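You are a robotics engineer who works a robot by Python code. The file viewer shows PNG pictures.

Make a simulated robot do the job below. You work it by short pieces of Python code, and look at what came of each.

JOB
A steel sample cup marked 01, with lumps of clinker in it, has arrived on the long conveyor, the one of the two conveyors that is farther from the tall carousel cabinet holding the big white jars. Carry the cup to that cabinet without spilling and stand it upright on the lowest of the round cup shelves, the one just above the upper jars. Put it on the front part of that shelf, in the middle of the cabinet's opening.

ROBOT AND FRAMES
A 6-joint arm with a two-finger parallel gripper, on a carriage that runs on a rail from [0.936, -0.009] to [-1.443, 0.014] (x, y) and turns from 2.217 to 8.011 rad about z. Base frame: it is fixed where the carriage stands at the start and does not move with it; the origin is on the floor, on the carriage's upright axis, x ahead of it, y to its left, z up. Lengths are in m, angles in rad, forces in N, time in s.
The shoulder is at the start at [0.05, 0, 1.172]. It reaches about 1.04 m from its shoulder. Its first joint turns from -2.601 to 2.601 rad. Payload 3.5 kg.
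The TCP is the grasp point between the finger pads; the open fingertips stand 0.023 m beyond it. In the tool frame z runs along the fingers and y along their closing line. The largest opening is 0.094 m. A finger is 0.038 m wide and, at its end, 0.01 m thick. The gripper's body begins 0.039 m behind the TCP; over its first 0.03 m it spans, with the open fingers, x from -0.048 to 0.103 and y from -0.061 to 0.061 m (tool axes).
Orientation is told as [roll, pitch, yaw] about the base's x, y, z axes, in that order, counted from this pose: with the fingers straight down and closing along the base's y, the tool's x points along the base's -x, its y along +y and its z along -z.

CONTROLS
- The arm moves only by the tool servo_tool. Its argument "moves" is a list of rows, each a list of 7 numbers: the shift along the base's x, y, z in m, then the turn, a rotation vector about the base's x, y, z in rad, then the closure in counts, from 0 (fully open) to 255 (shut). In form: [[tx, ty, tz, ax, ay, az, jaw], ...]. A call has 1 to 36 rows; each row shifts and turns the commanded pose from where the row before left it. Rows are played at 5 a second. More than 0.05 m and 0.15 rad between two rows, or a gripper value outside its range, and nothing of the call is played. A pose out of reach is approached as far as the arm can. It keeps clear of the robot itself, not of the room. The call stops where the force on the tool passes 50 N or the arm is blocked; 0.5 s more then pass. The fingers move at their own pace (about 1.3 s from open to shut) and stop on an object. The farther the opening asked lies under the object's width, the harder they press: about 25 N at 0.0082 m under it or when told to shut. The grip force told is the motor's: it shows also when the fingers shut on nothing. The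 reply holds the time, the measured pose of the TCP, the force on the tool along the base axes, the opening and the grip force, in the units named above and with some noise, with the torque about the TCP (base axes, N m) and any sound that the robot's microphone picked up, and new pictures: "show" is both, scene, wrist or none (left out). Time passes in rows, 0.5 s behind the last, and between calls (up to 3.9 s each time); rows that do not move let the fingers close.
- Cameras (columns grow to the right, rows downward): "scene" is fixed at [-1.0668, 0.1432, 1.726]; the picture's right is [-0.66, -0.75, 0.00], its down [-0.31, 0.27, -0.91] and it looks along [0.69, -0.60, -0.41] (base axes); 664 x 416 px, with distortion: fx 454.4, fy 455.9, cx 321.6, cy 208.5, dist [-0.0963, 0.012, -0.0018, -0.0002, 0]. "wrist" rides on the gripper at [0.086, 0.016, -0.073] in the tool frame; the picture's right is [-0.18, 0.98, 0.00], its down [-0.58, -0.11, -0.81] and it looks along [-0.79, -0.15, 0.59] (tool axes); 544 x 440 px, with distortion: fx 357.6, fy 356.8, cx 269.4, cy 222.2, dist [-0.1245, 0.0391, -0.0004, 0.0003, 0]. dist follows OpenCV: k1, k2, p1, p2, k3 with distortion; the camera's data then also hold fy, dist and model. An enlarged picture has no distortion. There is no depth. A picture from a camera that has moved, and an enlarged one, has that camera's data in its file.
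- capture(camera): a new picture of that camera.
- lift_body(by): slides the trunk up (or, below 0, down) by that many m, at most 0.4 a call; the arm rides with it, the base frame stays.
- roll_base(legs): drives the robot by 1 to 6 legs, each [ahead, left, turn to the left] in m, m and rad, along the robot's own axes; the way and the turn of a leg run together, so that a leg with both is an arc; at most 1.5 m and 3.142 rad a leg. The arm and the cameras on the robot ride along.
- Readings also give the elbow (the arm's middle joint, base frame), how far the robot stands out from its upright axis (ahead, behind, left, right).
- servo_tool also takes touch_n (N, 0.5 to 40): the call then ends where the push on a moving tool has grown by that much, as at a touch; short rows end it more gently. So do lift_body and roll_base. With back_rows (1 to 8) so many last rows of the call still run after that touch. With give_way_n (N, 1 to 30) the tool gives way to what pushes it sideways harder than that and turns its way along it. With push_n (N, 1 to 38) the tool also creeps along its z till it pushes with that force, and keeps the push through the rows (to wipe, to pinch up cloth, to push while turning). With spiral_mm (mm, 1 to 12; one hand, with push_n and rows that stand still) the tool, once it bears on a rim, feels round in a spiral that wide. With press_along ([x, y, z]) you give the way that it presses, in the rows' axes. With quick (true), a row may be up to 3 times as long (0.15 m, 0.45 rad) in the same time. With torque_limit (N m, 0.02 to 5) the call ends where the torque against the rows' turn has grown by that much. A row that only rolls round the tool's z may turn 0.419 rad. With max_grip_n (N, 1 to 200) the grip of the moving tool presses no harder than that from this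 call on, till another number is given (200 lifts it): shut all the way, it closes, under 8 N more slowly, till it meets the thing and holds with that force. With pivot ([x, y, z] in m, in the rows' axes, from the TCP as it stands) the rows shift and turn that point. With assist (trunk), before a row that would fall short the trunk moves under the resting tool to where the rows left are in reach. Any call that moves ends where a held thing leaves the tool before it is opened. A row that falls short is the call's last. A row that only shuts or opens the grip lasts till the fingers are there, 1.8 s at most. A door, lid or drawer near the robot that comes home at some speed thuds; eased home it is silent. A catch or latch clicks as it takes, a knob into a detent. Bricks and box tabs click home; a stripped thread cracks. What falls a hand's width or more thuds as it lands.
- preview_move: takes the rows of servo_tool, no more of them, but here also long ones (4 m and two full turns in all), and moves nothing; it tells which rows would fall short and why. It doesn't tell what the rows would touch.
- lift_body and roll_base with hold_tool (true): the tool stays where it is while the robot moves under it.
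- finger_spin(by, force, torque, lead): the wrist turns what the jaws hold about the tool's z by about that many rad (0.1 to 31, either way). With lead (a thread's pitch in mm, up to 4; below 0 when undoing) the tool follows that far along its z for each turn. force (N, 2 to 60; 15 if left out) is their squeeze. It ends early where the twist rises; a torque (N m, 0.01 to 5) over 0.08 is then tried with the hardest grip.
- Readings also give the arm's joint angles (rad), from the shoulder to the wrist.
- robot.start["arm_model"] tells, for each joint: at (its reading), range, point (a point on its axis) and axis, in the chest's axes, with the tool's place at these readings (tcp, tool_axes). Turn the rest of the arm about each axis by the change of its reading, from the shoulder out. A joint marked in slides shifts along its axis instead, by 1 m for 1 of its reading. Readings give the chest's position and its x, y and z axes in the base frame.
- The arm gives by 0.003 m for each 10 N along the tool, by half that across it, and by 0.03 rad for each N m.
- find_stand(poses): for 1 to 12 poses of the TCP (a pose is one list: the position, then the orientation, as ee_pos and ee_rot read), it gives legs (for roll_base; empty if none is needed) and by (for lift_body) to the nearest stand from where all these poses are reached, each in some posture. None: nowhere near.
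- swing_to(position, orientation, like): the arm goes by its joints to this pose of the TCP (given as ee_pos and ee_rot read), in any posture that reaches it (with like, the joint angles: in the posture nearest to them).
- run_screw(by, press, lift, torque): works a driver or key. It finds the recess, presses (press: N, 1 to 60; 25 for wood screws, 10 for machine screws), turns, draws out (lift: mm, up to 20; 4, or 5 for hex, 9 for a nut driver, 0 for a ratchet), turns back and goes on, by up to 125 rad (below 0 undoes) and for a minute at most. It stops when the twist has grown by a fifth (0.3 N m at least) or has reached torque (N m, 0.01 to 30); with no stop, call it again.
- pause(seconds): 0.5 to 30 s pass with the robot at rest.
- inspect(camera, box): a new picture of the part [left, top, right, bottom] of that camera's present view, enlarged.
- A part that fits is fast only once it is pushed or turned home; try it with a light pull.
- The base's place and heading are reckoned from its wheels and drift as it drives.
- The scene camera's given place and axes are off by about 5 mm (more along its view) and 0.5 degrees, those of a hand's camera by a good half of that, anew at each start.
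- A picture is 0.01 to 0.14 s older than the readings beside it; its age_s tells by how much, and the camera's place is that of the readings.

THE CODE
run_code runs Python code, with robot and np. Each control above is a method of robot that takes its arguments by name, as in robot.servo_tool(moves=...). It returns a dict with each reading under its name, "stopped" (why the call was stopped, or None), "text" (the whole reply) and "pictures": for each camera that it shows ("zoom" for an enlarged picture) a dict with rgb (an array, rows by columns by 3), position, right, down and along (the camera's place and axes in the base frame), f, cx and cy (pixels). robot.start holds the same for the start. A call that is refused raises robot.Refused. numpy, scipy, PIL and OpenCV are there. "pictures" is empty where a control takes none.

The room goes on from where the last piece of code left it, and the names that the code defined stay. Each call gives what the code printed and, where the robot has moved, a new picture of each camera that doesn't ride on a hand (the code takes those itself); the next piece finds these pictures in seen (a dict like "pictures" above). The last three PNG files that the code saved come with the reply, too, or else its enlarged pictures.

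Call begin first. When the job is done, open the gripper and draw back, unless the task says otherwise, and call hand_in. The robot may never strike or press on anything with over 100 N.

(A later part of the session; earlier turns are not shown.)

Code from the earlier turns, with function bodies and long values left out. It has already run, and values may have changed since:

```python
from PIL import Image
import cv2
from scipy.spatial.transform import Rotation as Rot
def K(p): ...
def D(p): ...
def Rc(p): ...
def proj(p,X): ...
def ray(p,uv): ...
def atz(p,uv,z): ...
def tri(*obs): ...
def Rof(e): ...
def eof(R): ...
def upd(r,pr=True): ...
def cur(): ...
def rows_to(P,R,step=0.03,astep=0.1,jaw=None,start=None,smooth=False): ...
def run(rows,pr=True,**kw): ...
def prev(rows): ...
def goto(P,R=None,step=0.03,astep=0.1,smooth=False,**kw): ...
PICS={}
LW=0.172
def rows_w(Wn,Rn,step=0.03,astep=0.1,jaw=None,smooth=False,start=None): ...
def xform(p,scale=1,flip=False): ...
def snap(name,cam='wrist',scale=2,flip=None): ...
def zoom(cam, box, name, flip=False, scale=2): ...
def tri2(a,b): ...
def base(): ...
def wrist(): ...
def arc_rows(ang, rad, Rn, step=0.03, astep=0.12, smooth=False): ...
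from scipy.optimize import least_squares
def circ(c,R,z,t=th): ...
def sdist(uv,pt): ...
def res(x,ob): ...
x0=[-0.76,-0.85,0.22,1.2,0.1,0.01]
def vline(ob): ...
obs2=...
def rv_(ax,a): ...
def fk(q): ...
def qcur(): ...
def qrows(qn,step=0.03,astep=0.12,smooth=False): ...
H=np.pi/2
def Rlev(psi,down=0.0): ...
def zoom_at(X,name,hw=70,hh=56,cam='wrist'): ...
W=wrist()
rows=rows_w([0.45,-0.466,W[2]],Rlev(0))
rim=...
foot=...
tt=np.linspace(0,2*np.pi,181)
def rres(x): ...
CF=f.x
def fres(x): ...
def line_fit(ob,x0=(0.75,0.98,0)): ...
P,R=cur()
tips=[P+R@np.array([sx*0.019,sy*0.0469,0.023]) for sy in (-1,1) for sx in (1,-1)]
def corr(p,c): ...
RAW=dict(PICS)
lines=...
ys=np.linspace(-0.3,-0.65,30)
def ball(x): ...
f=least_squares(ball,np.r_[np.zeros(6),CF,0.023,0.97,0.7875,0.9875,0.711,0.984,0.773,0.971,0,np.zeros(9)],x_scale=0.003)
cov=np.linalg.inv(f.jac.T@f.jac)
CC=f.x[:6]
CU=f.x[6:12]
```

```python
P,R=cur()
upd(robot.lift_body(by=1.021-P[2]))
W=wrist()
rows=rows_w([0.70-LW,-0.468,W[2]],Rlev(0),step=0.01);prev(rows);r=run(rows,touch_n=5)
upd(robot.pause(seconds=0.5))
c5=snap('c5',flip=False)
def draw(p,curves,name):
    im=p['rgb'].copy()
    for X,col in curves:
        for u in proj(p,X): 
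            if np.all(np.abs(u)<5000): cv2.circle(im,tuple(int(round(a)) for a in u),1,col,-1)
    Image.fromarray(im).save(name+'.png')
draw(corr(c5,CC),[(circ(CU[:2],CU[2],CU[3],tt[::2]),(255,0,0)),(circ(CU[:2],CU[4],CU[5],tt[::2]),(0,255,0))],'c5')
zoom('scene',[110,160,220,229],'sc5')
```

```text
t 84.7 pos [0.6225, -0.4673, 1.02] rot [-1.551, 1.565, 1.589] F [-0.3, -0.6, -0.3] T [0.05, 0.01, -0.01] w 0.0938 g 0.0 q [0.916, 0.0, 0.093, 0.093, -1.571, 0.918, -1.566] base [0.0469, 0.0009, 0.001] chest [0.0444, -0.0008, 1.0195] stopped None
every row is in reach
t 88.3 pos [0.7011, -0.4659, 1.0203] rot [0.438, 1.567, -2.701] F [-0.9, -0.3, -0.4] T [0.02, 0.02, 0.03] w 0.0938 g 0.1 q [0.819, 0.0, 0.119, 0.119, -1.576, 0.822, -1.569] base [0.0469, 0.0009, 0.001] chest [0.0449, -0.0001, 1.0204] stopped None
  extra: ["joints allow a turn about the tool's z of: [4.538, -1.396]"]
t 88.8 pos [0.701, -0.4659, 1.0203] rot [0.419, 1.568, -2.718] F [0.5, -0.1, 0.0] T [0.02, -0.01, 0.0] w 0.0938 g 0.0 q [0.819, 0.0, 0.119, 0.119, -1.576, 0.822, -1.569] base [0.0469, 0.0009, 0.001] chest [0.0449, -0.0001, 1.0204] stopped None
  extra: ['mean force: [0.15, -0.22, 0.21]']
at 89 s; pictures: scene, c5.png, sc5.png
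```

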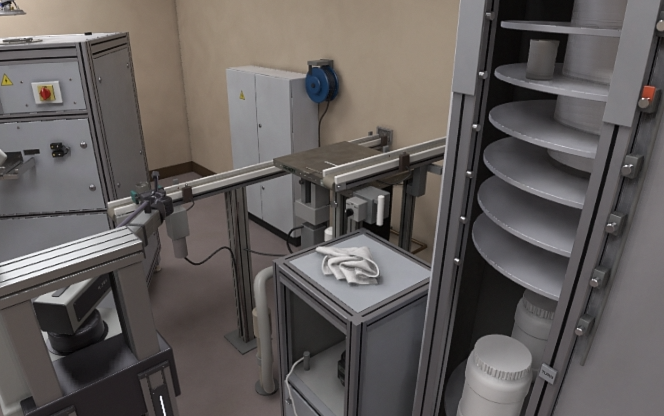

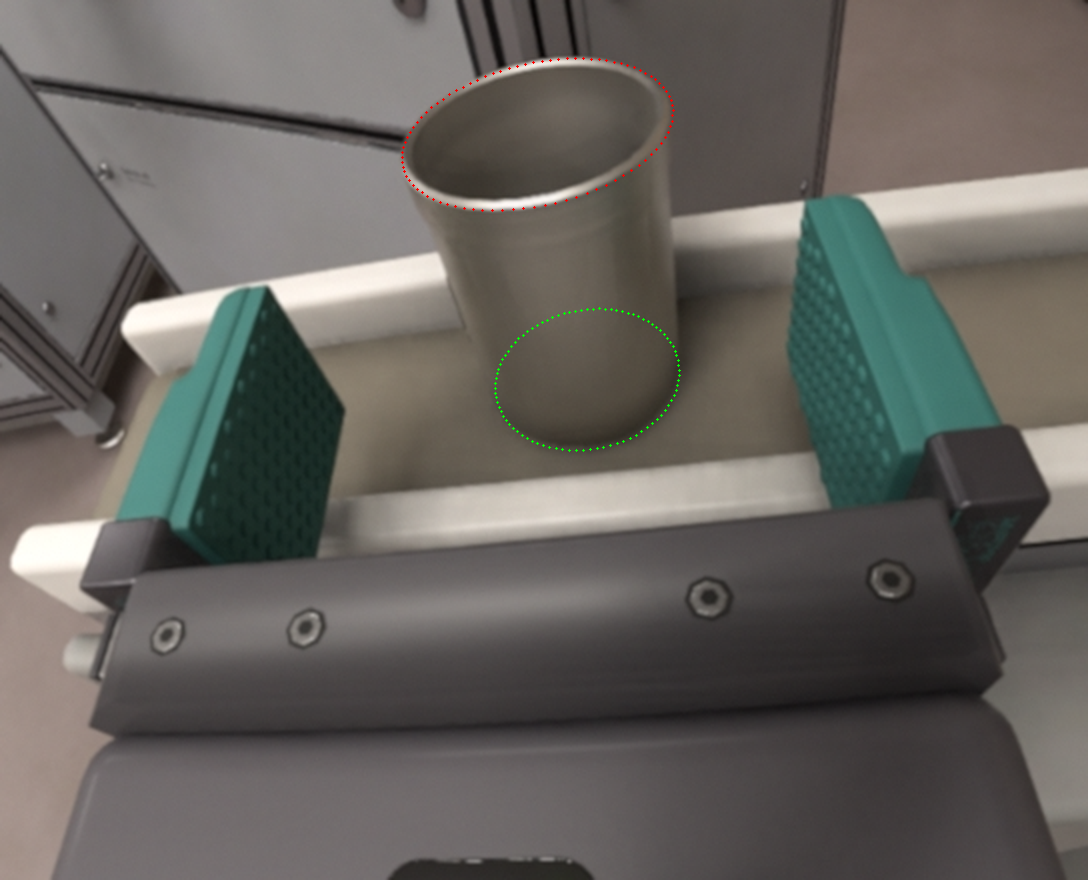

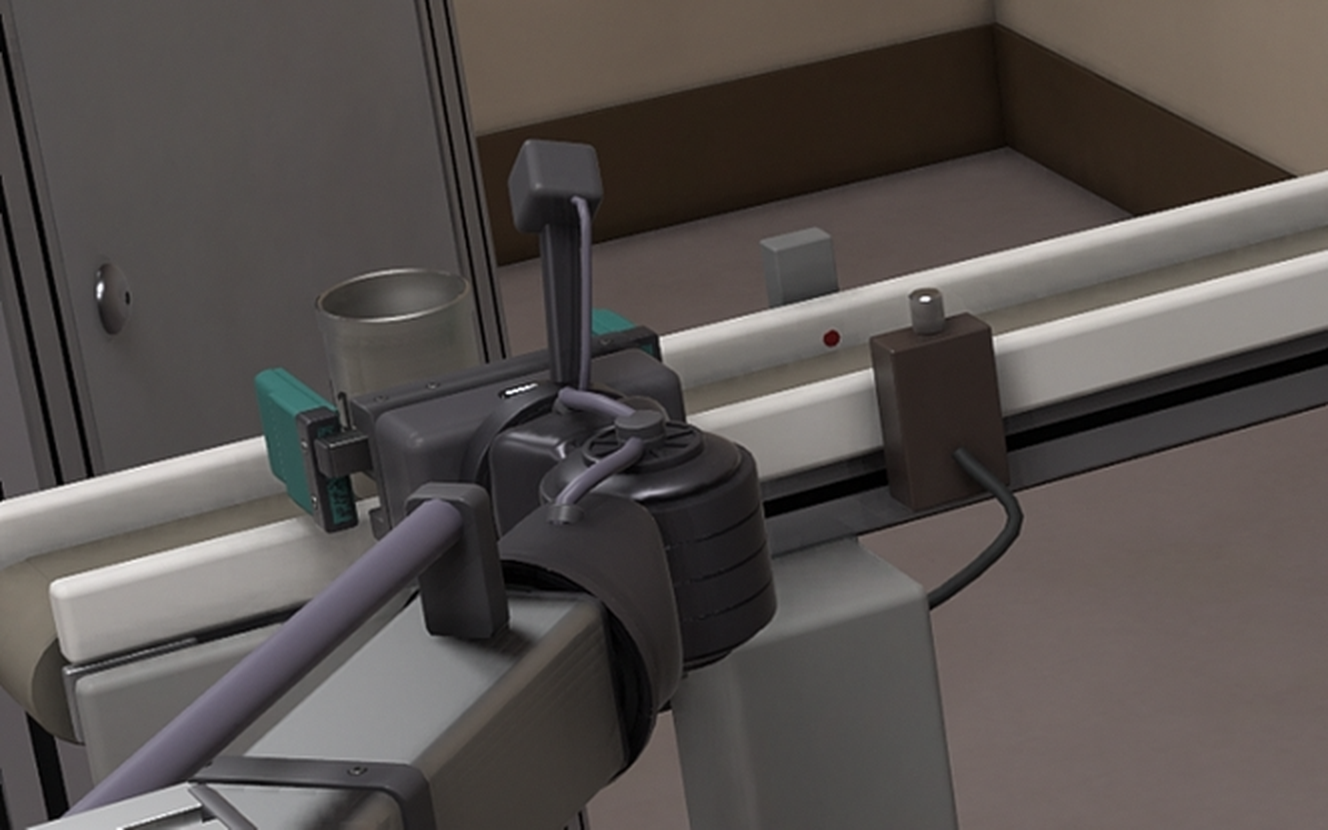

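```python
print('near rail outer/top',atz(corr(c5,CC),(600,505),0.987),atz(corr(c5,CC),(600,473),0.987))
W=wrist()
rows=rows_w([0.741-LW,-0.4682,W[2]],Rlev(0),step=0.004);r=run(rows,touch_n=4)
upd(robot.pause(seconds=0.5))
c6=snap('c6',flip=False)
draw(corr(c6,CC),[(circ(CU[:2],CU[2],CU[3],tt[::2]),(255,0,0)),(circ(CU[:2],CU[4],CU[5],tt[::2]),(0,255,0))],'c6')
P,R=cur();print(R.T@(np.array([CU[0],CU[1],CU[5]])-P))
```

```text
near rail outer/top [ 0.7012 -0.471   0.987 ] [ 0.7089 -0.4715  0.987 ]
t 91.3 pos [0.7401, -0.4701, 1.0203] rot [0.519, 1.567, -2.623] F [0.0, 0.7, 0.2] T [0.01, -0.02, 0.01] w 0.0938 g 0.1 q [0.778, 0.0, 0.133, 0.133, -1.574, 0.782, -1.569] base [0.0469, 0.0009, 0.001] chest [0.0449, -0.0001, 1.0204] stopped None
  extra: ["joints allow a turn about the tool's z of: [4.538, -1.396]"]
t 91.8 pos [0.7399, -0.4699, 1.0203] rot [0.56, 1.568, -2.581] F [-0.2, -0.3, -0.4] T [0.02, 0.0, 0.0] w 0.0938 g 0.0 q [0.778, 0.0, 0.133, 0.133, -1.574, 0.782, -1.569] base [0.0469, 0.0009, 0.001] chest [0.0449, -0.0001, 1.0204] stopped None
  extra: ['mean force: [0.28, -0.14, 0.14]']
[-0.0488 -0.0018  0.0105]
at 92 s; pictures: scene, c6.png
```

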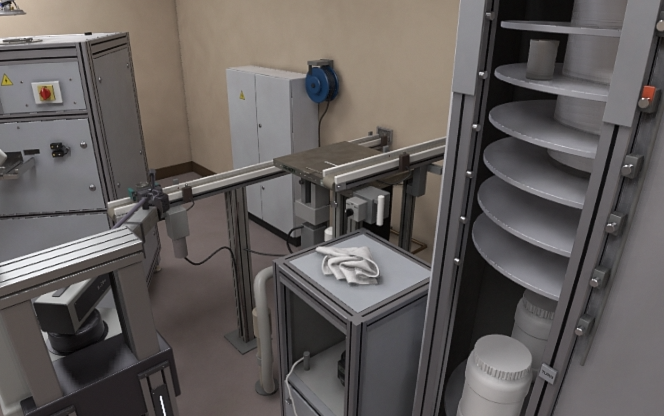

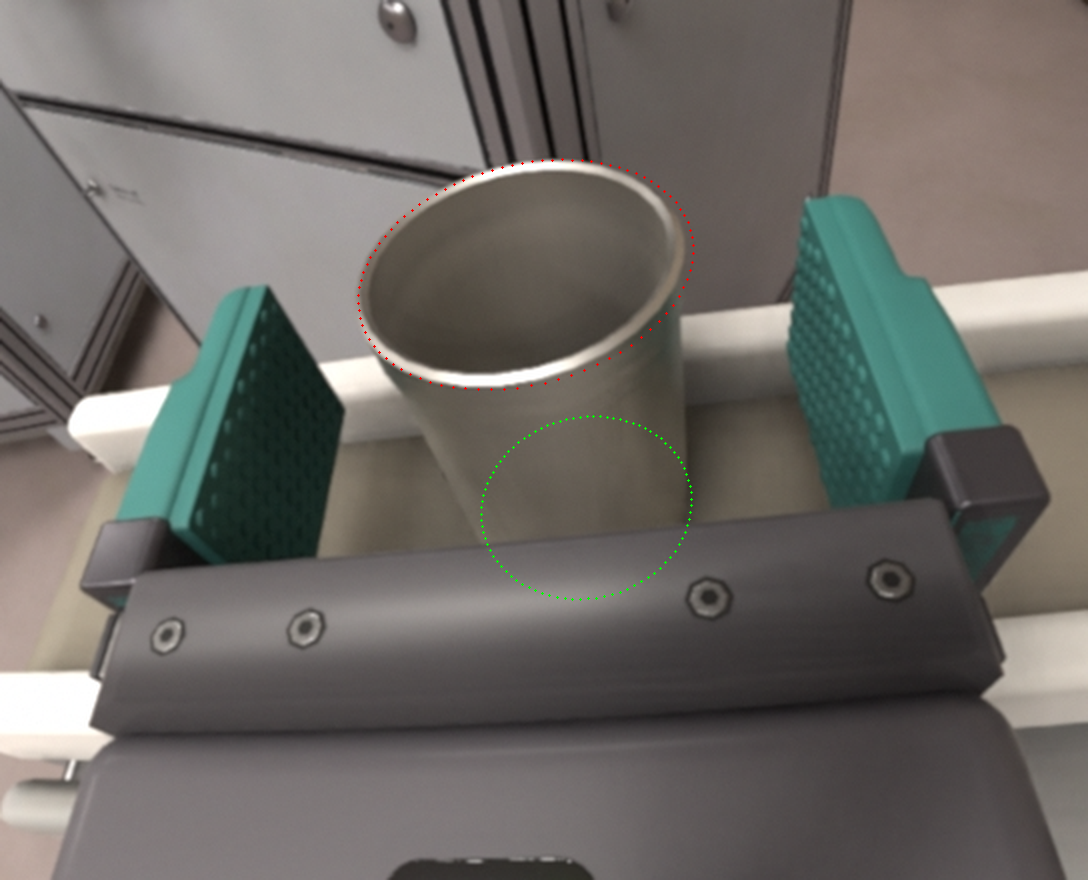

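```python
r=run([[0.001,0.001,0,0,0,0,0],[0.001,0.001,0,0,0,0,0]],touch_n=4)
r=run([[0,0,0,0,0,0,100]])
upd(robot.pause(seconds=0.5))
c7=snap('c7',flip=False)
P,R=cur();print(R.T@(np.array([CU[0],CU[1],CU[5]])-P))
```

```text
t 93.0 pos [0.7396, -0.4678, 1.02] rot [0.378, 1.566, -2.763] F [-0.2, -0.3, 0.0] T [0.0, 0.02, 0.0] w 0.0938 g 0.0 q [0.777, 0.0, 0.133, 0.133, -1.576, 0.78, -1.569] base [0.047, 0.0009, 0.001] chest [0.0449, -0.0001, 1.0204] stopped stopped in row 2: the force on the tool changed by as much as was asked; the commanded pose now lies on the row's line, as far along as the tool got
  extra: ["joints allow a turn about the tool's z of: [4.538, -1.396]", "stopped in row 2: the force on the tool changed by as much as was asked; the commanded pose now lies on the row's line, as far along as the tool got"]
t 93.9 pos [0.741, -0.4688, 1.0204] rot [0.14, 1.568, -3.003] F [-0.9, 1.6, 0.0] T [0.02, -0.01, -0.05] w 0.0568 g 0.1 q [0.777, 0.0, 0.133, 0.133, -1.578, 0.778, -1.567] base [0.0469, 0.0009, 0.001] chest [0.0448, -0.0001, 1.0204] stopped None
  extra: ['mean force: [-1.53, 0.59, -0.66]', "joints allow a turn about the tool's z of: [4.538, -1.396]"]
t 94.4 pos [0.7409, -0.4688, 1.0205] rot [0.123, 1.567, -3.02] F [-1.5, 0.2, -0.6] T [0.02, 0.04, -0.03] w 0.0568 g 0.1 q [0.777, 0.0, 0.133, 0.133, -1.576, 0.778, -1.567] base [0.0469, 0.0009, 0.001] chest [0.0448, -0.0001, 1.0204] stopped None
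  extra: ['mean force: [-1.67, 0.44, -0.93]']
[-0.049  -0.0007  0.0095]
at 94 s; pictures: scene, c7.png
```

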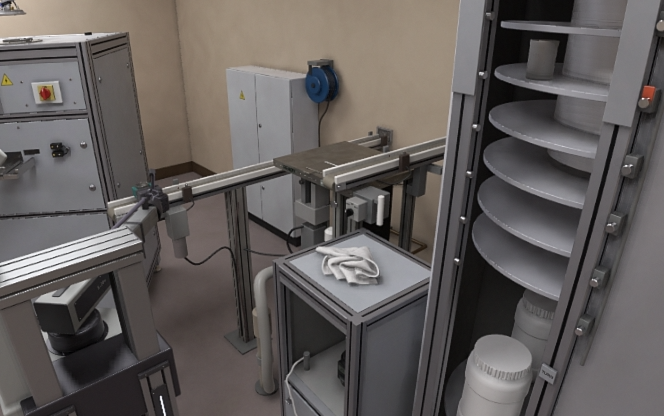

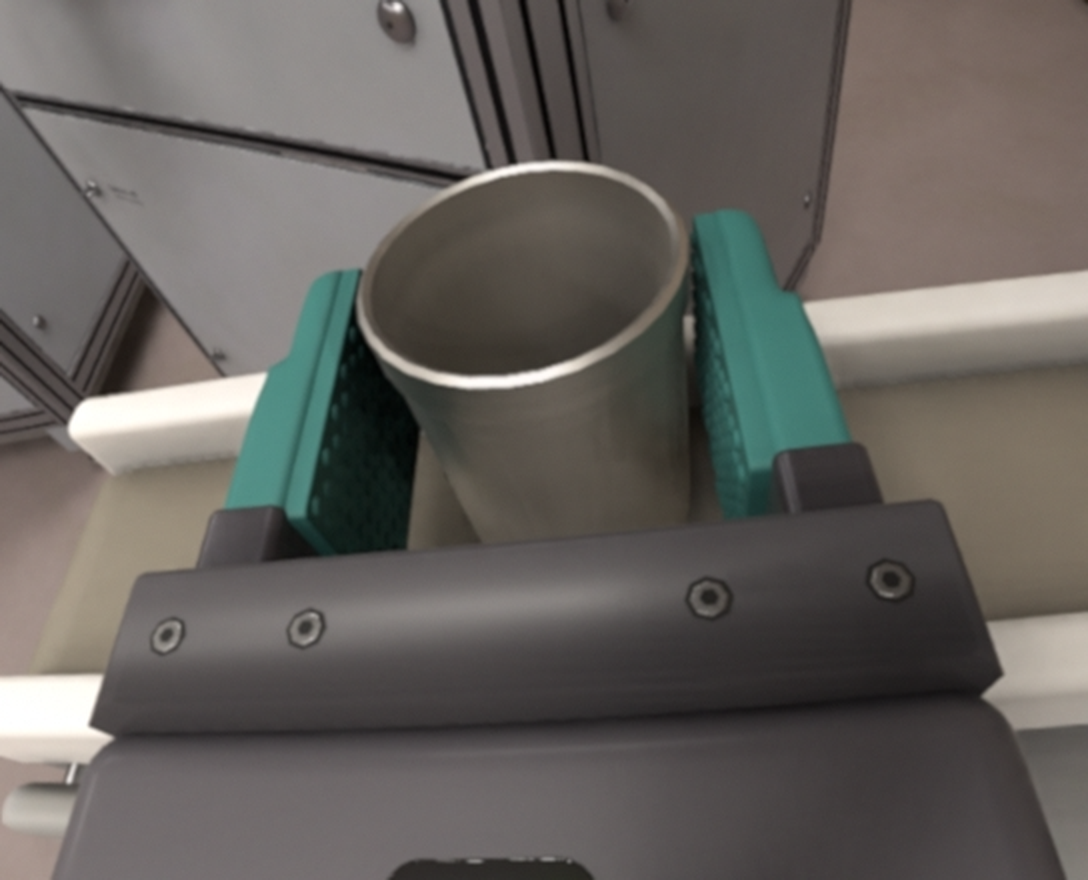

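```python
r=run([[-0.002,0.0005,0,0,0,0,100],[0,0,0,0,0,0,100]])
r=upd(robot.pause(seconds=1.0))
if abs(r['mean force'][0])<0.8:
    r=run([[0,0,0,0,0,0,255]],max_grip_n=25)
    upd(robot.pause(seconds=1.0))
c8=snap('c8',flip=False)
P,R=cur();print(R.T@(np.array([CU[0],CU[1],CU[5]])-P))
```

```text
t 95.3 pos [0.74, -0.4687, 1.0199] rot [0.547, 1.569, -2.595] F [-0.1, -0.2, 0.6] T [0.01, 0.0, 0.05] w 0.0568 g 0.0 q [0.778, 0.0, 0.133, 0.133, -1.574, 0.782, -1.571] base [0.0469, 0.0009, 0.001] chest [0.045, -0.0001, 1.0204] stopped None
  extra: ["joints allow a turn about the tool's z of: [4.538, -1.396]"]
t 96.3 pos [0.7399, -0.4686, 1.02] rot [0.569, 1.573, -2.572] F [-0.2, -0.3, 0.5] T [-0.01, 0.0, -0.02] w 0.0568 g 0.1 q [0.778, 0.0, 0.133, 0.133, -1.574, 0.782, -1.571] base [0.0469, 0.0009, 0.001] chest [0.0449, -0.0001, 1.0204] stopped None
  extra: ['mean force: [-0.11, -0.06, 0.17]']
t 97.8 pos [0.7376, -0.4675, 1.0209] rot [-0.359, 1.568, 2.782] F [-0.5, -0.8, -0.3] T [0.08, -0.02, 0.01] w 0.0515 g 25.5 q [0.778, 0.0, 0.133, 0.133, -1.574, 0.782, -1.567] base [0.0469, 0.0009, 0.001] chest [0.0449, -0.0001, 1.0204] stopped None
  extra: ['mean force: [0.37, -0.46, 0.19]', "joints allow a turn about the tool's z of: [4.538, -1.396]"]
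t 98.8 pos [0.7376, -0.4676, 1.0209] rot [-0.419, 1.567, 2.725] F [0.0, 1.5, 0.3] T [0.04, -0.01, 0.01] w 0.0515 g 24.9 q [0.778, 0.0, 0.133, 0.133, -1.574, 0.782, -1.567] base [0.0469, 0.0009, 0.001] chest [0.0449, -0.0001, 1.0204] stopped None
  extra: ['mean force: [-0.1, -0.04, 0.0]']
[-0.0494  0.0007  0.0128]
at 99 s; pictures: scene, c8.png
```

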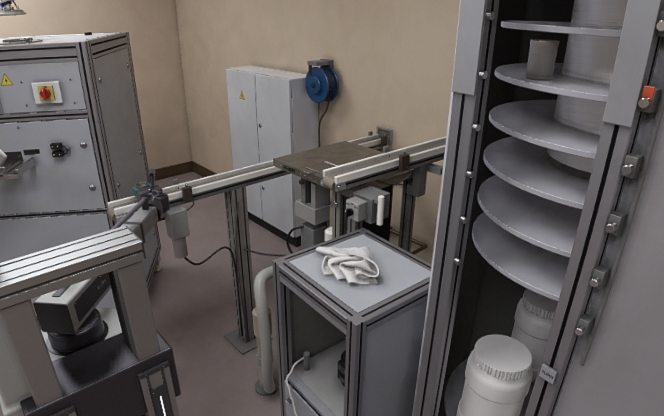

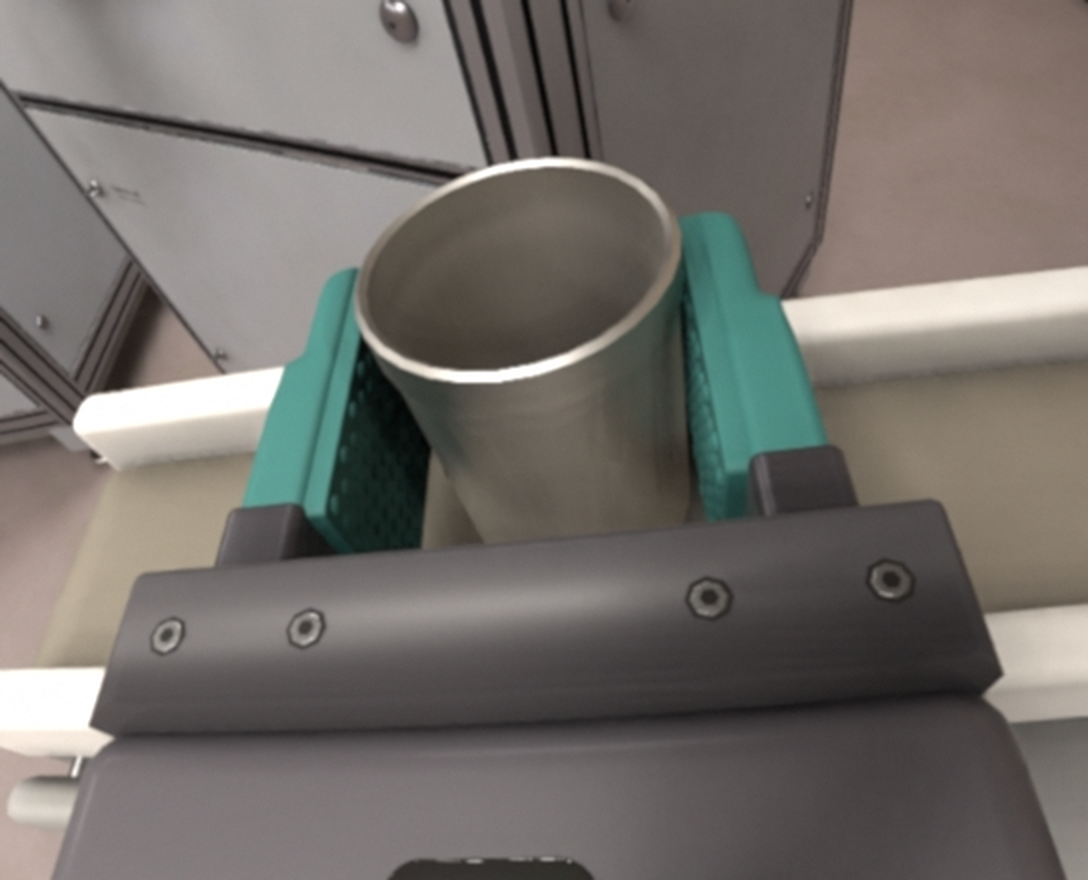

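```python
GR=cur()
r=upd(robot.lift_body(by=0.04,touch_n=8))
upd(robot.pause(seconds=1.0))
c9=snap('c9',flip=False)
zoom('scene',[110,150,220,219],'sc9')
```

```text
t 102.1 pos [0.7385, -0.4675, 1.0603] rot [0.517, 1.569, -2.626] F [-0.6, -0.6, -2.7] T [0.01, 0.06, 0.0] w 0.0515 g 24.9 q [0.778, 0.0, 0.133, 0.133, -1.573, 0.78, -1.571] base [0.0469, 0.0009, 0.001] chest [0.0449, -0.0008, 1.0599] stopped None
t 103.1 pos [0.7385, -0.4676, 1.0604] rot [0.482, 1.571, -2.66] F [0.0, -0.3, -2.5] T [0.01, 0.05, 0.02] w 0.0515 g 25.1 q [0.778, 0.0, 0.133, 0.133, -1.573, 0.78, -1.571] base [0.0469, 0.0009, 0.001] chest [0.0449, -0.0008, 1.06] stopped None
  extra: ['mean force: [0.14, -0.05, -2.56]']
at 103 s; pictures: scene, c9.png, sc9.png
```

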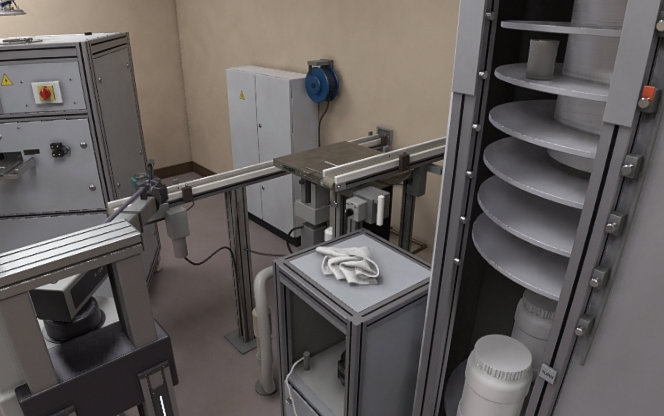

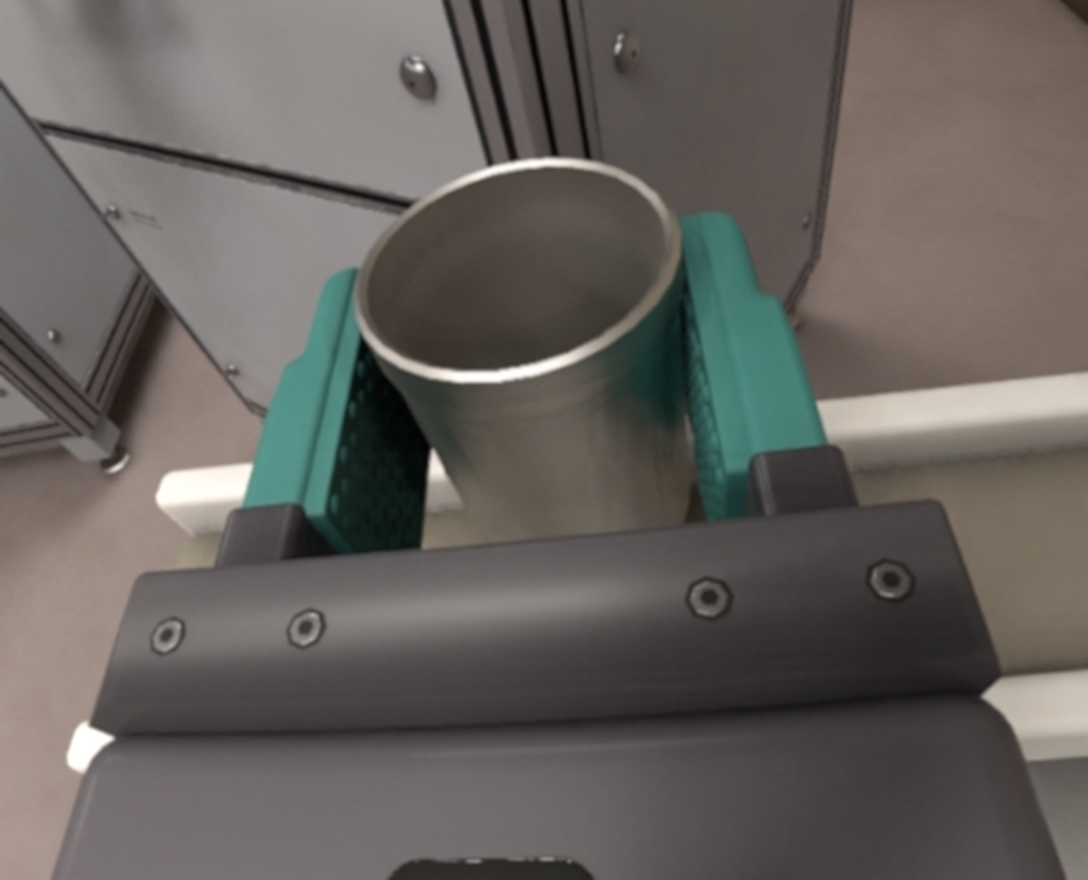

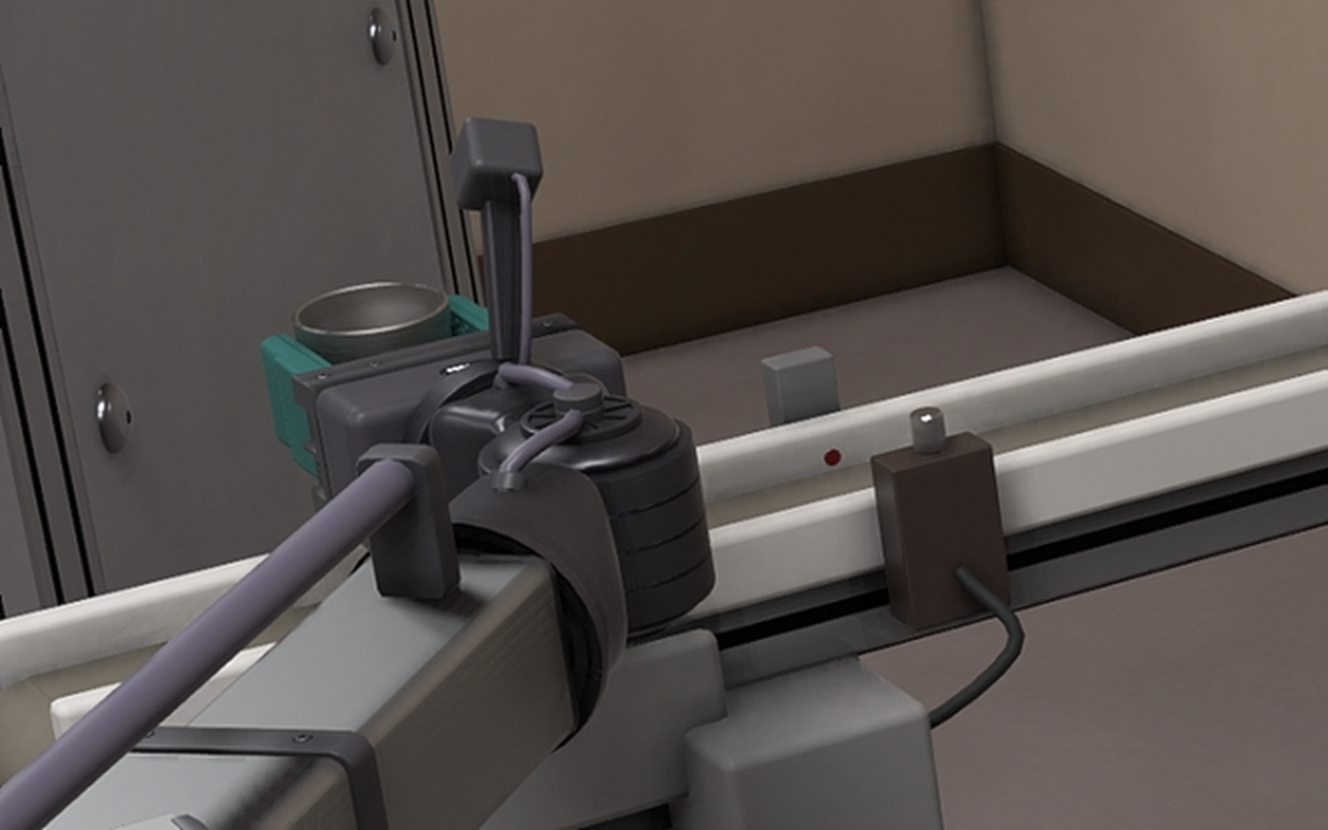

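```python
r=upd(robot.lift_body(by=0.22))
q=qcur()
rows=arc_rows(-0.80,0.45,Rlev(0),step=0.025,smooth=True);prev(rows);r=run(rows)
for n in ('w5','w6','w6z','w7','w7z','w8','w8z'): PICS[n]=corr(RAW[n],CC)
f=least_squares(res,x0,args=(obs2,),x_scale=0.01);print(f.x,np.std(f.fun),'front y',f.x[1]+f.x[2]);FS=f.x
Rin=vline([('w8z',[(752,20),(832,820)]),('w7z',[(1002,410),(1050,860)]),('w6z',[(890,390),(990,860)])])[0]
Lin=vline([('w7z',[(198,50),(298,870)]),('w6z',[(85,30),(160,860)]),('w8z',[(52,560),(82,870)])])[0]
COL=vline([('w6z',[(586,575),(627,865)]),('w7z',[(528.5,415),(572.5,855)]),('w8z',[(637,415),(683.5,860)])])[0]
print(Rin,Lin,COL,(Rin+Lin)/2)
```

```text
t 105.9 pos [0.7393, -0.4677, 1.2823] rot [0.031, 1.567, -3.111] F [0.5, 0.7, -2.9] T [0.02, 0.05, -0.04] w 0.0515 g 25.2 q [0.777, 0.0, 0.133, 0.133, -1.576, 0.78, -1.567] base [0.0469, 0.0009, 0.001] chest [0.0443, 0.001, 1.2822] stopped None
every row is in reach
t 109.7 pos [0.5785, -0.3209, 1.281] rot [2.659, 1.571, -0.484] F [0.6, 0.5, -2.3] T [0.05, 0.03, 0.02] w 0.0515 g 24.8 q [0.798, 0.0, 0.024, 0.024, -1.569, 0.799, -1.573] base [0.0469, 0.0009, 0.001] chest [0.0458, -0.0006, 1.2822] stopped None
  extra: ["joints allow a turn about the tool's z of: [4.538, -1.396]"]
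[-0.7998 -0.9722  0.2824  1.2133  0.0994  0.0107] 3.1894144703677423 front y -0.6897998108490822
[-0.8595 -0.6129] [-0.6281 -0.6325] [-0.796  -0.9666] [-0.7438 -0.6227]
at 110 s; pictures: scene
```

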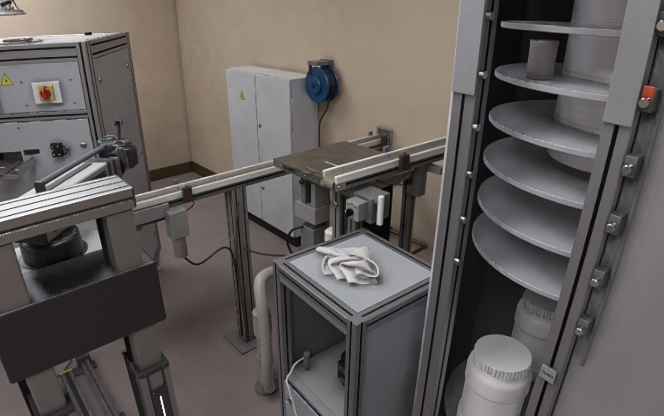

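```python
PSI=np.radians(-98.0)
q=qcur();q[3]=PSI+q[0];q[2]=-H;q[4]=-H;print(q)
rows=qrows(q,step=0.015,astep=0.08,smooth=True);print(len(rows));prev(rows);r=run(rows)
upd(robot.pause(seconds=0.5))
print(cur()[1])
d1=snap('d1',flip=False)
```

```text
[ 0.798   0.448  -1.5708 -0.9124 -1.5708]
34
every row is in reach
t 116.7 pos [0.3833, -0.4945, 1.2817] rot [-1.34, 1.569, 0.09] F [0.4, -0.5, -2.4] T [0.01, -0.04, 0.0] w 0.0515 g 24.9 q [0.798, 0.0, 0.024, 0.024, -1.571, -0.911, -1.569] base [0.0469, 0.0009, 0.001] chest [0.0458, -0.0006, 1.2822] stopped None
  extra: ["joints allow a turn about the tool's z of: [4.538, -1.396]"]
t 117.2 pos [0.3835, -0.4945, 1.2817] rot [-1.347, 1.568, 0.084] F [-0.6, 0.8, -1.9] T [0.03, 0.01, -0.04] w 0.0515 g 25.5 q [0.798, 0.0, 0.024, 0.024, -1.571, -0.911, -1.569] base [0.0469, 0.0009, 0.001] chest [0.0458, -0.0006, 1.2822] stopped None
  extra: ['mean force: [-0.26, -0.32, -2.5]']
[[-0.0028 -0.9902 -0.1393]
 [-0.0002  0.1393 -0.9902]
 [ 1.     -0.0027 -0.0006]]
at 117 s; pictures: scene, d1.png
```

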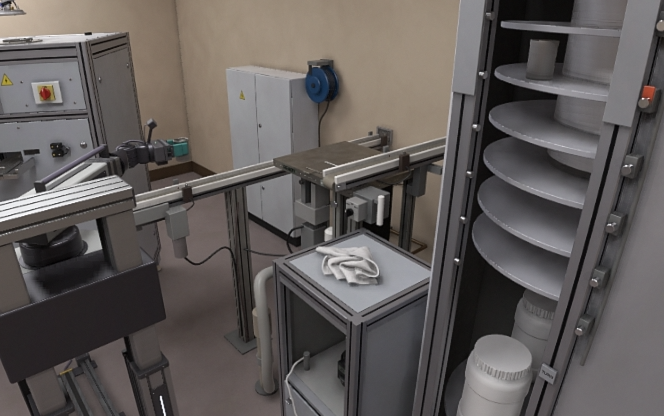

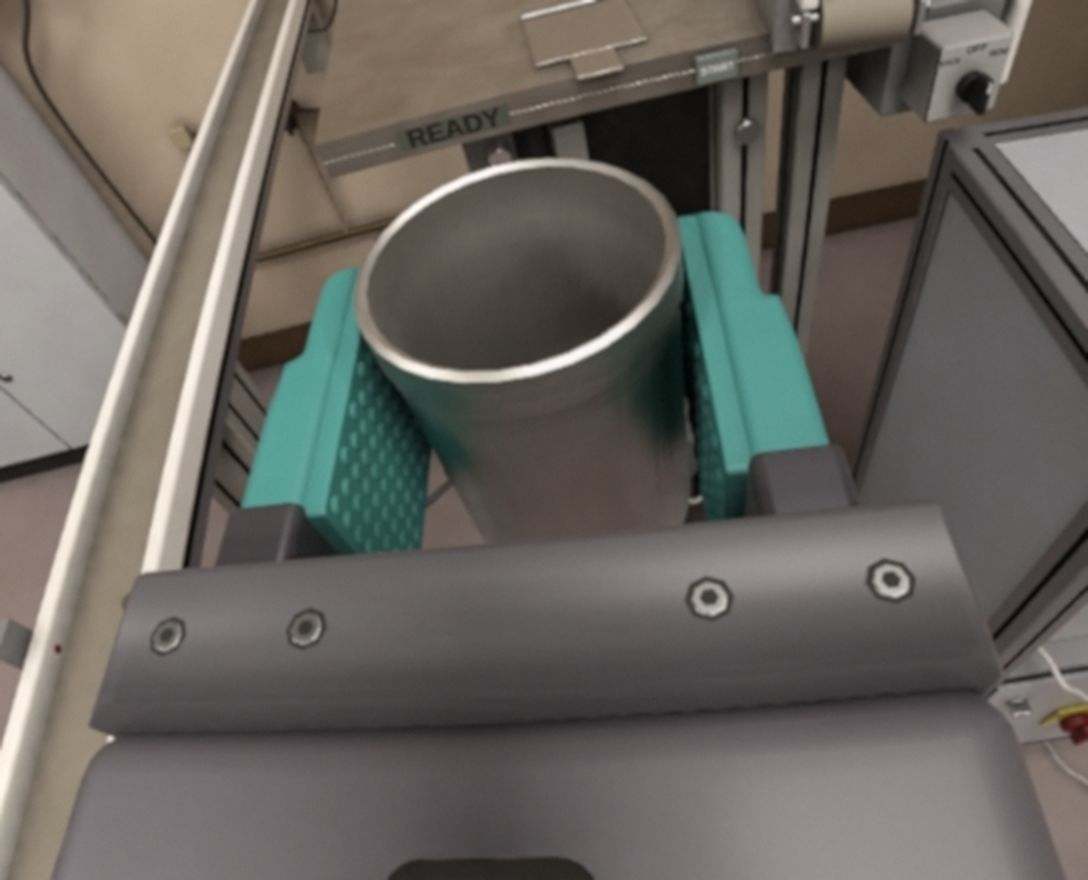

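```python
r=upd(robot.roll_base(legs=[[-0.65,0,0]]))
upd(robot.pause(seconds=0.5))
P,R=cur()
g=zoom_at(P,'d2s',55,35,cam='scene')
```

```text
t 121.2 pos [-0.268, -0.4874, 1.2817] rot [-2.099, 1.566, -0.67] F [0.2, 0.2, -2.7] T [0.04, -0.05, 0.0] w 0.0515 g 24.9 q [0.798, 0.0, 0.024, 0.024, -1.573, -0.909, -1.567] base [-0.603, 0.0073, -0.004] chest [-0.605, 0.0058, 1.2817] stopped None
t 121.7 pos [-0.2691, -0.487, 1.2815] rot [-1.933, 1.569, -0.503] F [0.8, 0.5, -2.9] T [0.03, 0.0, 0.01] w 0.0515 g 25.2 q [0.798, 0.0, 0.024, 0.024, -1.573, -0.909, -1.567] base [-0.6032, 0.0074, -0.004] chest [-0.6054, 0.007, 1.2812] stopped None
  extra: ['mean force: [-0.06, 0.09, -2.28]']
at 122 s; pictures: scene, d2s.png
```

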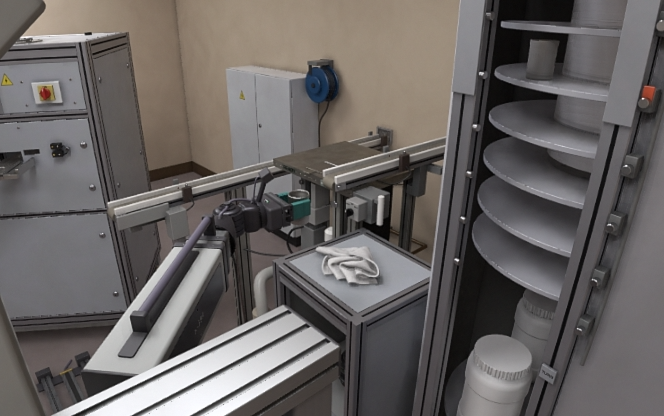

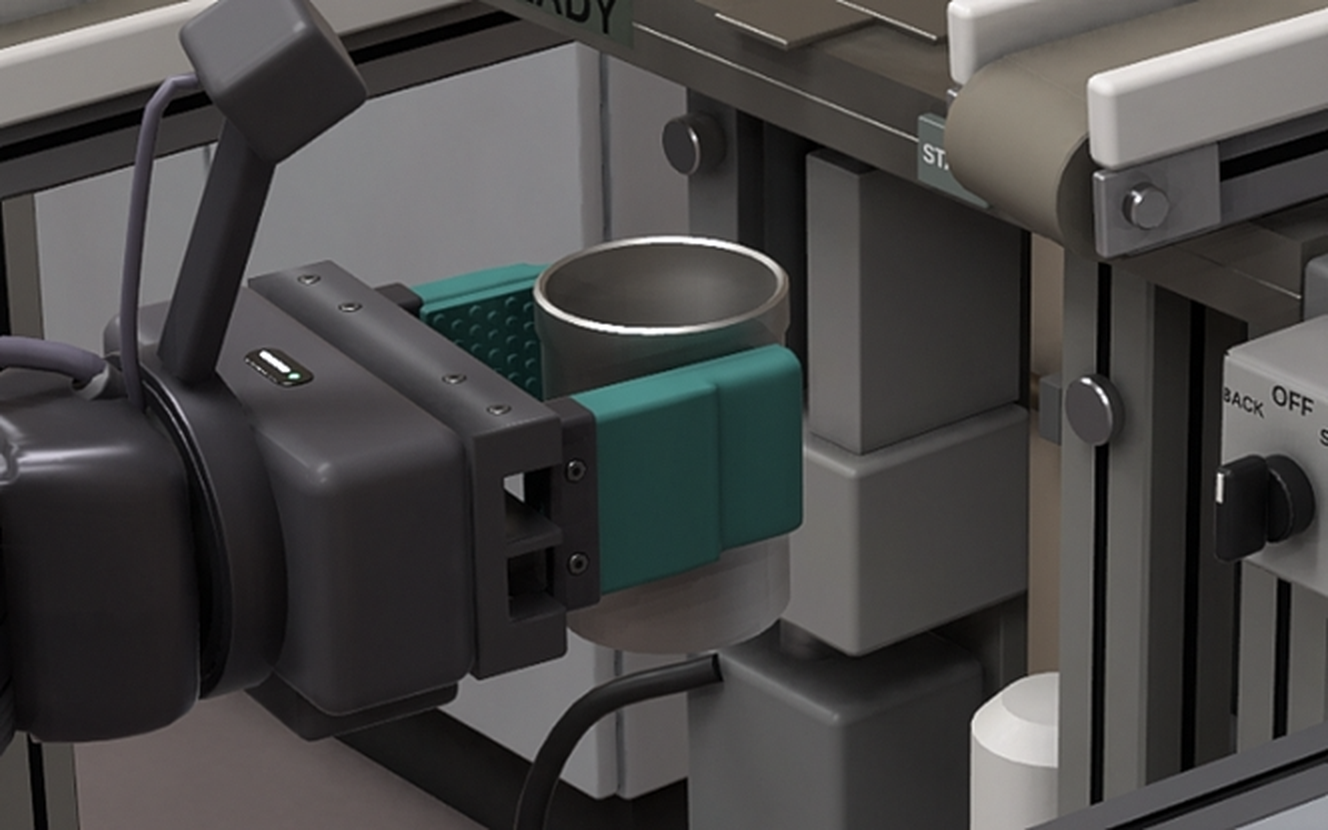

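```python
r=upd(robot.roll_base(legs=[[-0.455,0,0]]))
upd(robot.pause(seconds=1.0))
d3=snap('d3',flip=False)
def vl(xy,z0,z1): return np.c_[np.full(60,xy[0]),np.full(60,xy[1]),np.linspace(z0,z1,60)]
fr=np.linspace(0.6,2.4,120)
def model(FS):
    return [(circ(FS[:2],FS[2],FS[3],fr),(255,0,0)),(circ(FS[:2],FS[2],FS[3]-FS[5],fr),(0,255,0)),(circ(FS[:2],FS[2],FS[3]+FS[4],fr),(255,0,0)),(circ(FS[:2],FS[2],FS[3]+FS[4]-FS[5],fr),(0,255,0)),(vl(Rin,0.9,1.35),(0,255,255)),(vl(Lin,0.9,1.35),(0,255,255))]
draw(corr(d3,CC),model(FS),'d3o')
P,R=cur()
g=zoom('scene',[380,180,600,330],'d3s')
```

```text
t 124.9 pos [-0.7201, -0.4831, 1.2815] rot [-2.076, 1.568, -0.65] F [0.0, 0.7, -2.2] T [0.06, -0.01, 0.0] w 0.0515 g 24.9 q [0.798, 0.0, 0.024, 0.024, -1.573, -0.909, -1.567] base [-1.0562, 0.0093, -0.005] chest [-1.0566, 0.0087, 1.281] stopped None
t 125.9 pos [-0.7203, -0.4835, 1.2814] rot [-1.978, 1.567, -0.554] F [0.9, -0.6, -1.9] T [0.06, -0.02, -0.01] w 0.0515 g 24.6 q [0.798, 0.0, 0.024, 0.024, -1.573, -0.909, -1.567] base [-1.0564, 0.0093, -0.005] chest [-1.0568, 0.0083, 1.281] stopped None
  extra: ['mean force: [-0.23, -0.05, -2.34]']
at 126 s; pictures: scene, d3.png, d3o.png, d3s.png
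```

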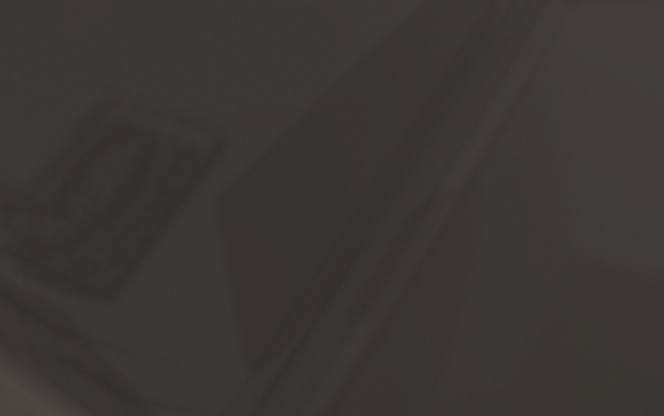

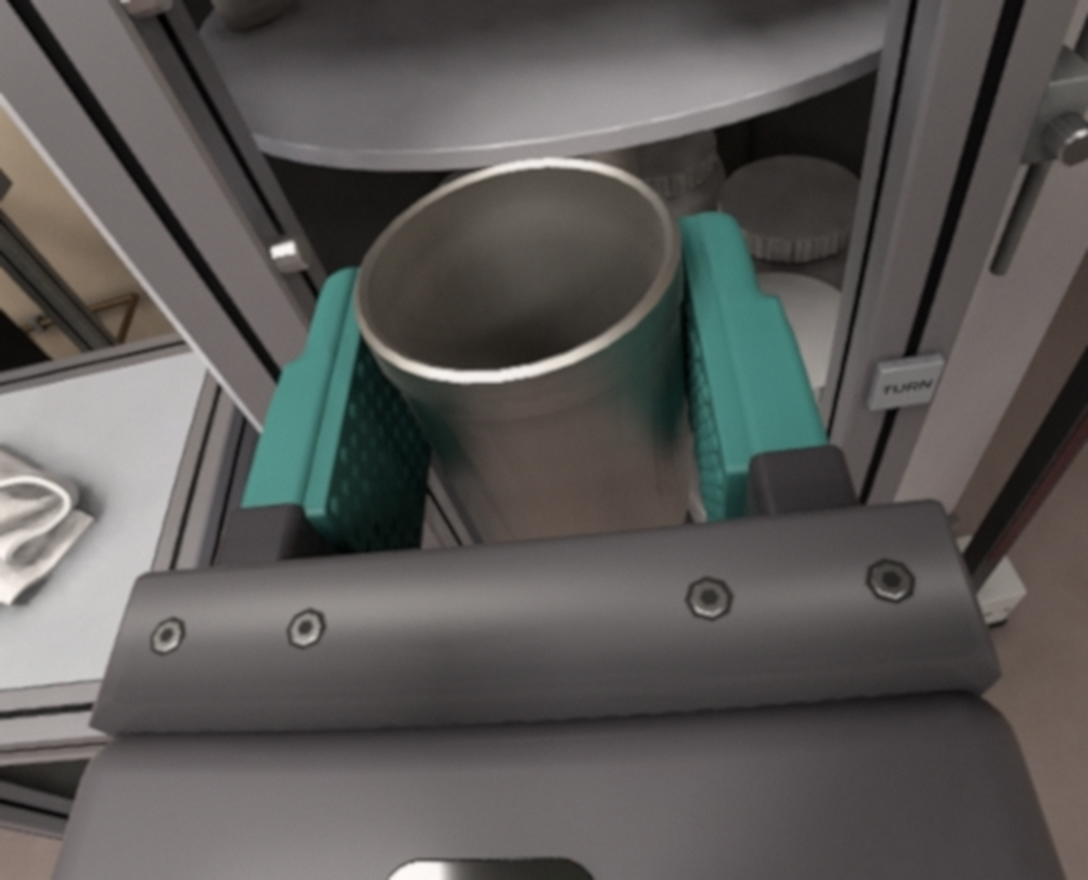

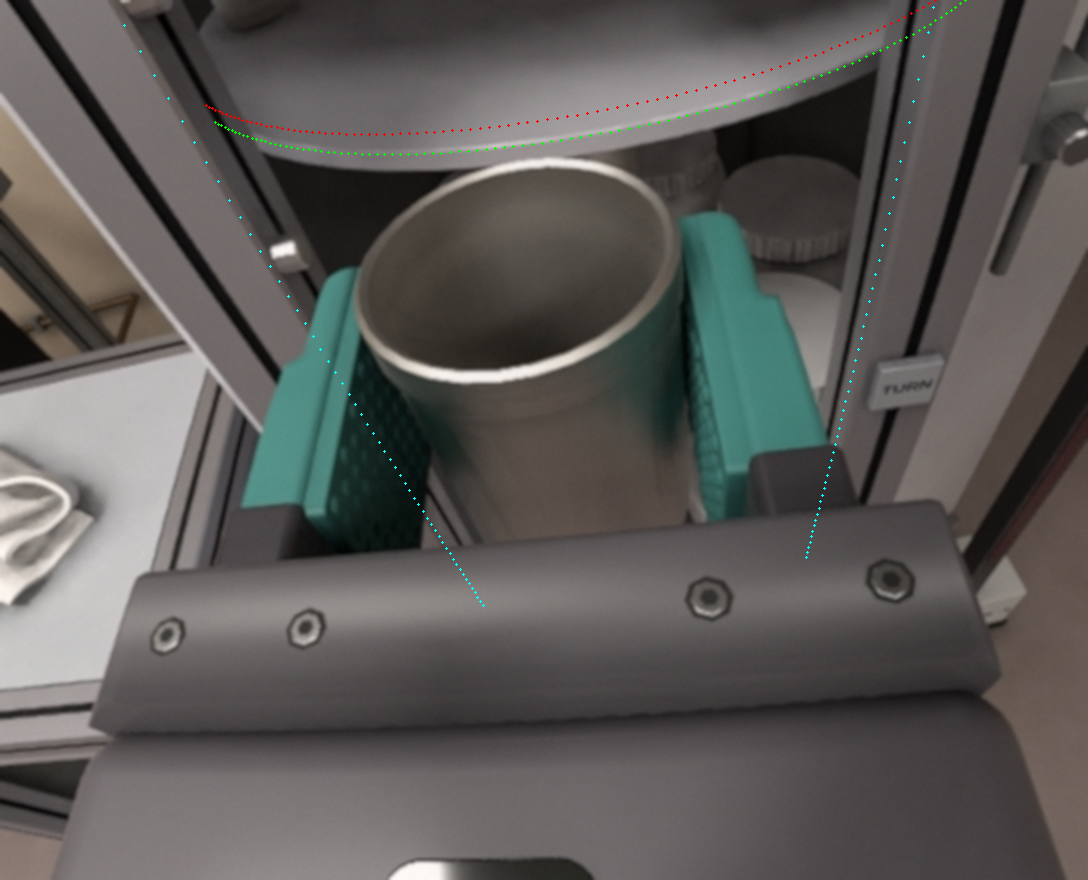

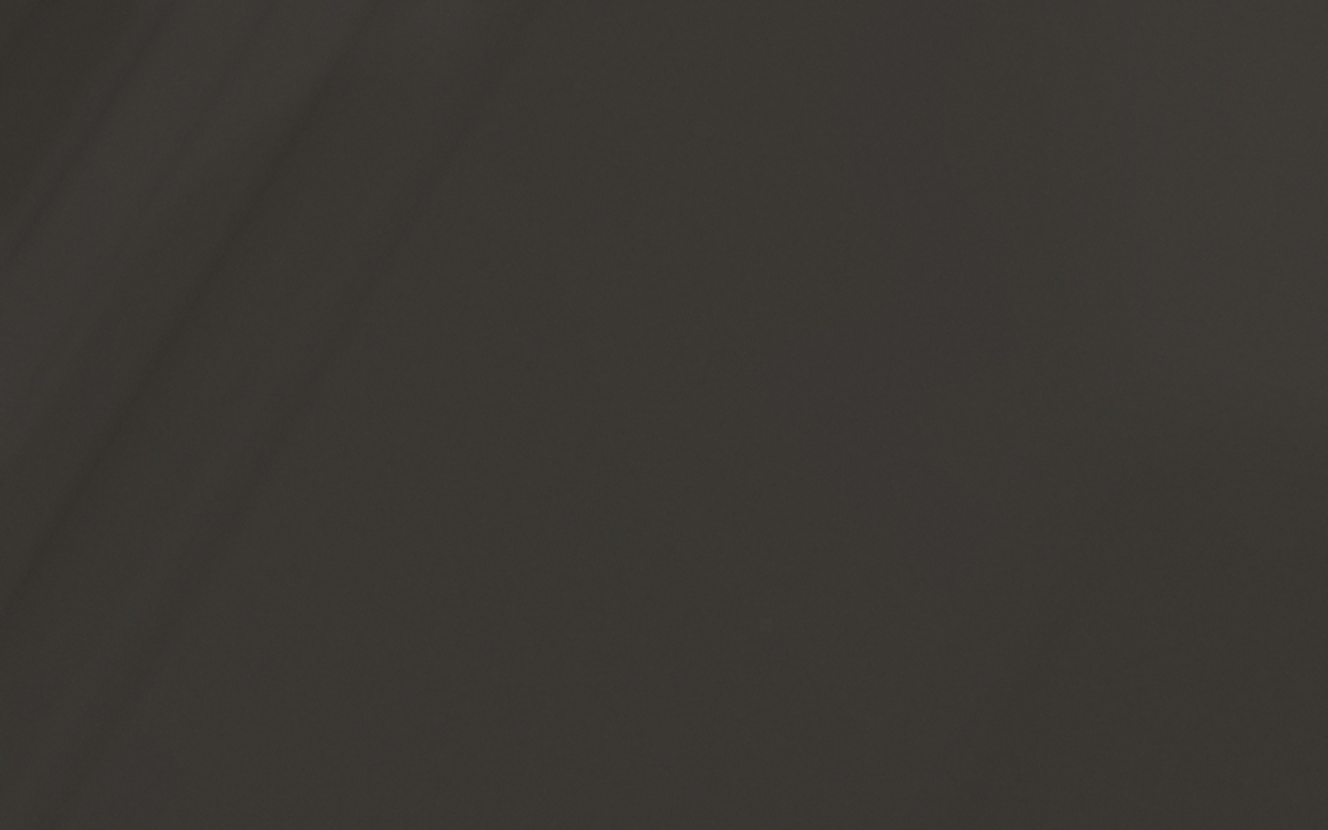

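```python
r=upd(robot.roll_base(legs=[[-0.06,0,0]]))
W=wrist()
rows=rows_w([W[0]+0.06,W[1],W[2]],Rlev(PSI),step=0.015,smooth=True);prev(rows);r=run(rows)
upd(robot.pause(seconds=1.0))
e1=snap('e1',flip=False)
e1z=zoom('wrist',[60,0,500,200],'e1z')
```

```text
t 127.3 pos [-0.7787, -0.4837, 1.2816] rot [-2.03, 1.569, -0.603] F [1.1, -0.5, -1.9] T [0.02, 0.0, -0.03] w 0.0515 g 25.0 q [0.798, 0.0, 0.024, 0.024, -1.573, -0.909, -1.567] base [-1.1174, 0.0111, -0.015] chest [-1.1146, 0.0101, 1.2809] stopped None
every row is in reach
t 129.6 pos [-0.7197, -0.4836, 1.2811] rot [-2.046, 1.566, -0.62] F [-0.2, -0.1, -2.8] T [0.02, 0.01, 0.0] w 0.0515 g 25.0 q [0.709, 0.0, 0.047, 0.047, -1.573, -1.0, -1.567] base [-1.1177, 0.0111, -0.015] chest [-1.1153, 0.0102, 1.2806] stopped None
  extra: ["joints allow a turn about the tool's z of: [4.538, -1.396]"]
t 130.6 pos [-0.7196, -0.4837, 1.2809] rot [-1.622, 1.569, -0.2] F [-0.6, -0.2, -2.4] T [0.0, -0.01, 0.0] w 0.0515 g 24.9 q [0.709, 0.0, 0.047, 0.047, -1.571, -1.0, -1.567] base [-1.1177, 0.0111, -0.015] chest [-1.1153, 0.0102, 1.2806] stopped None
  extra: ['mean force: [-0.15, 0.02, -2.56]']
at 131 s; pictures: scene, e1.png, e1z.png
```

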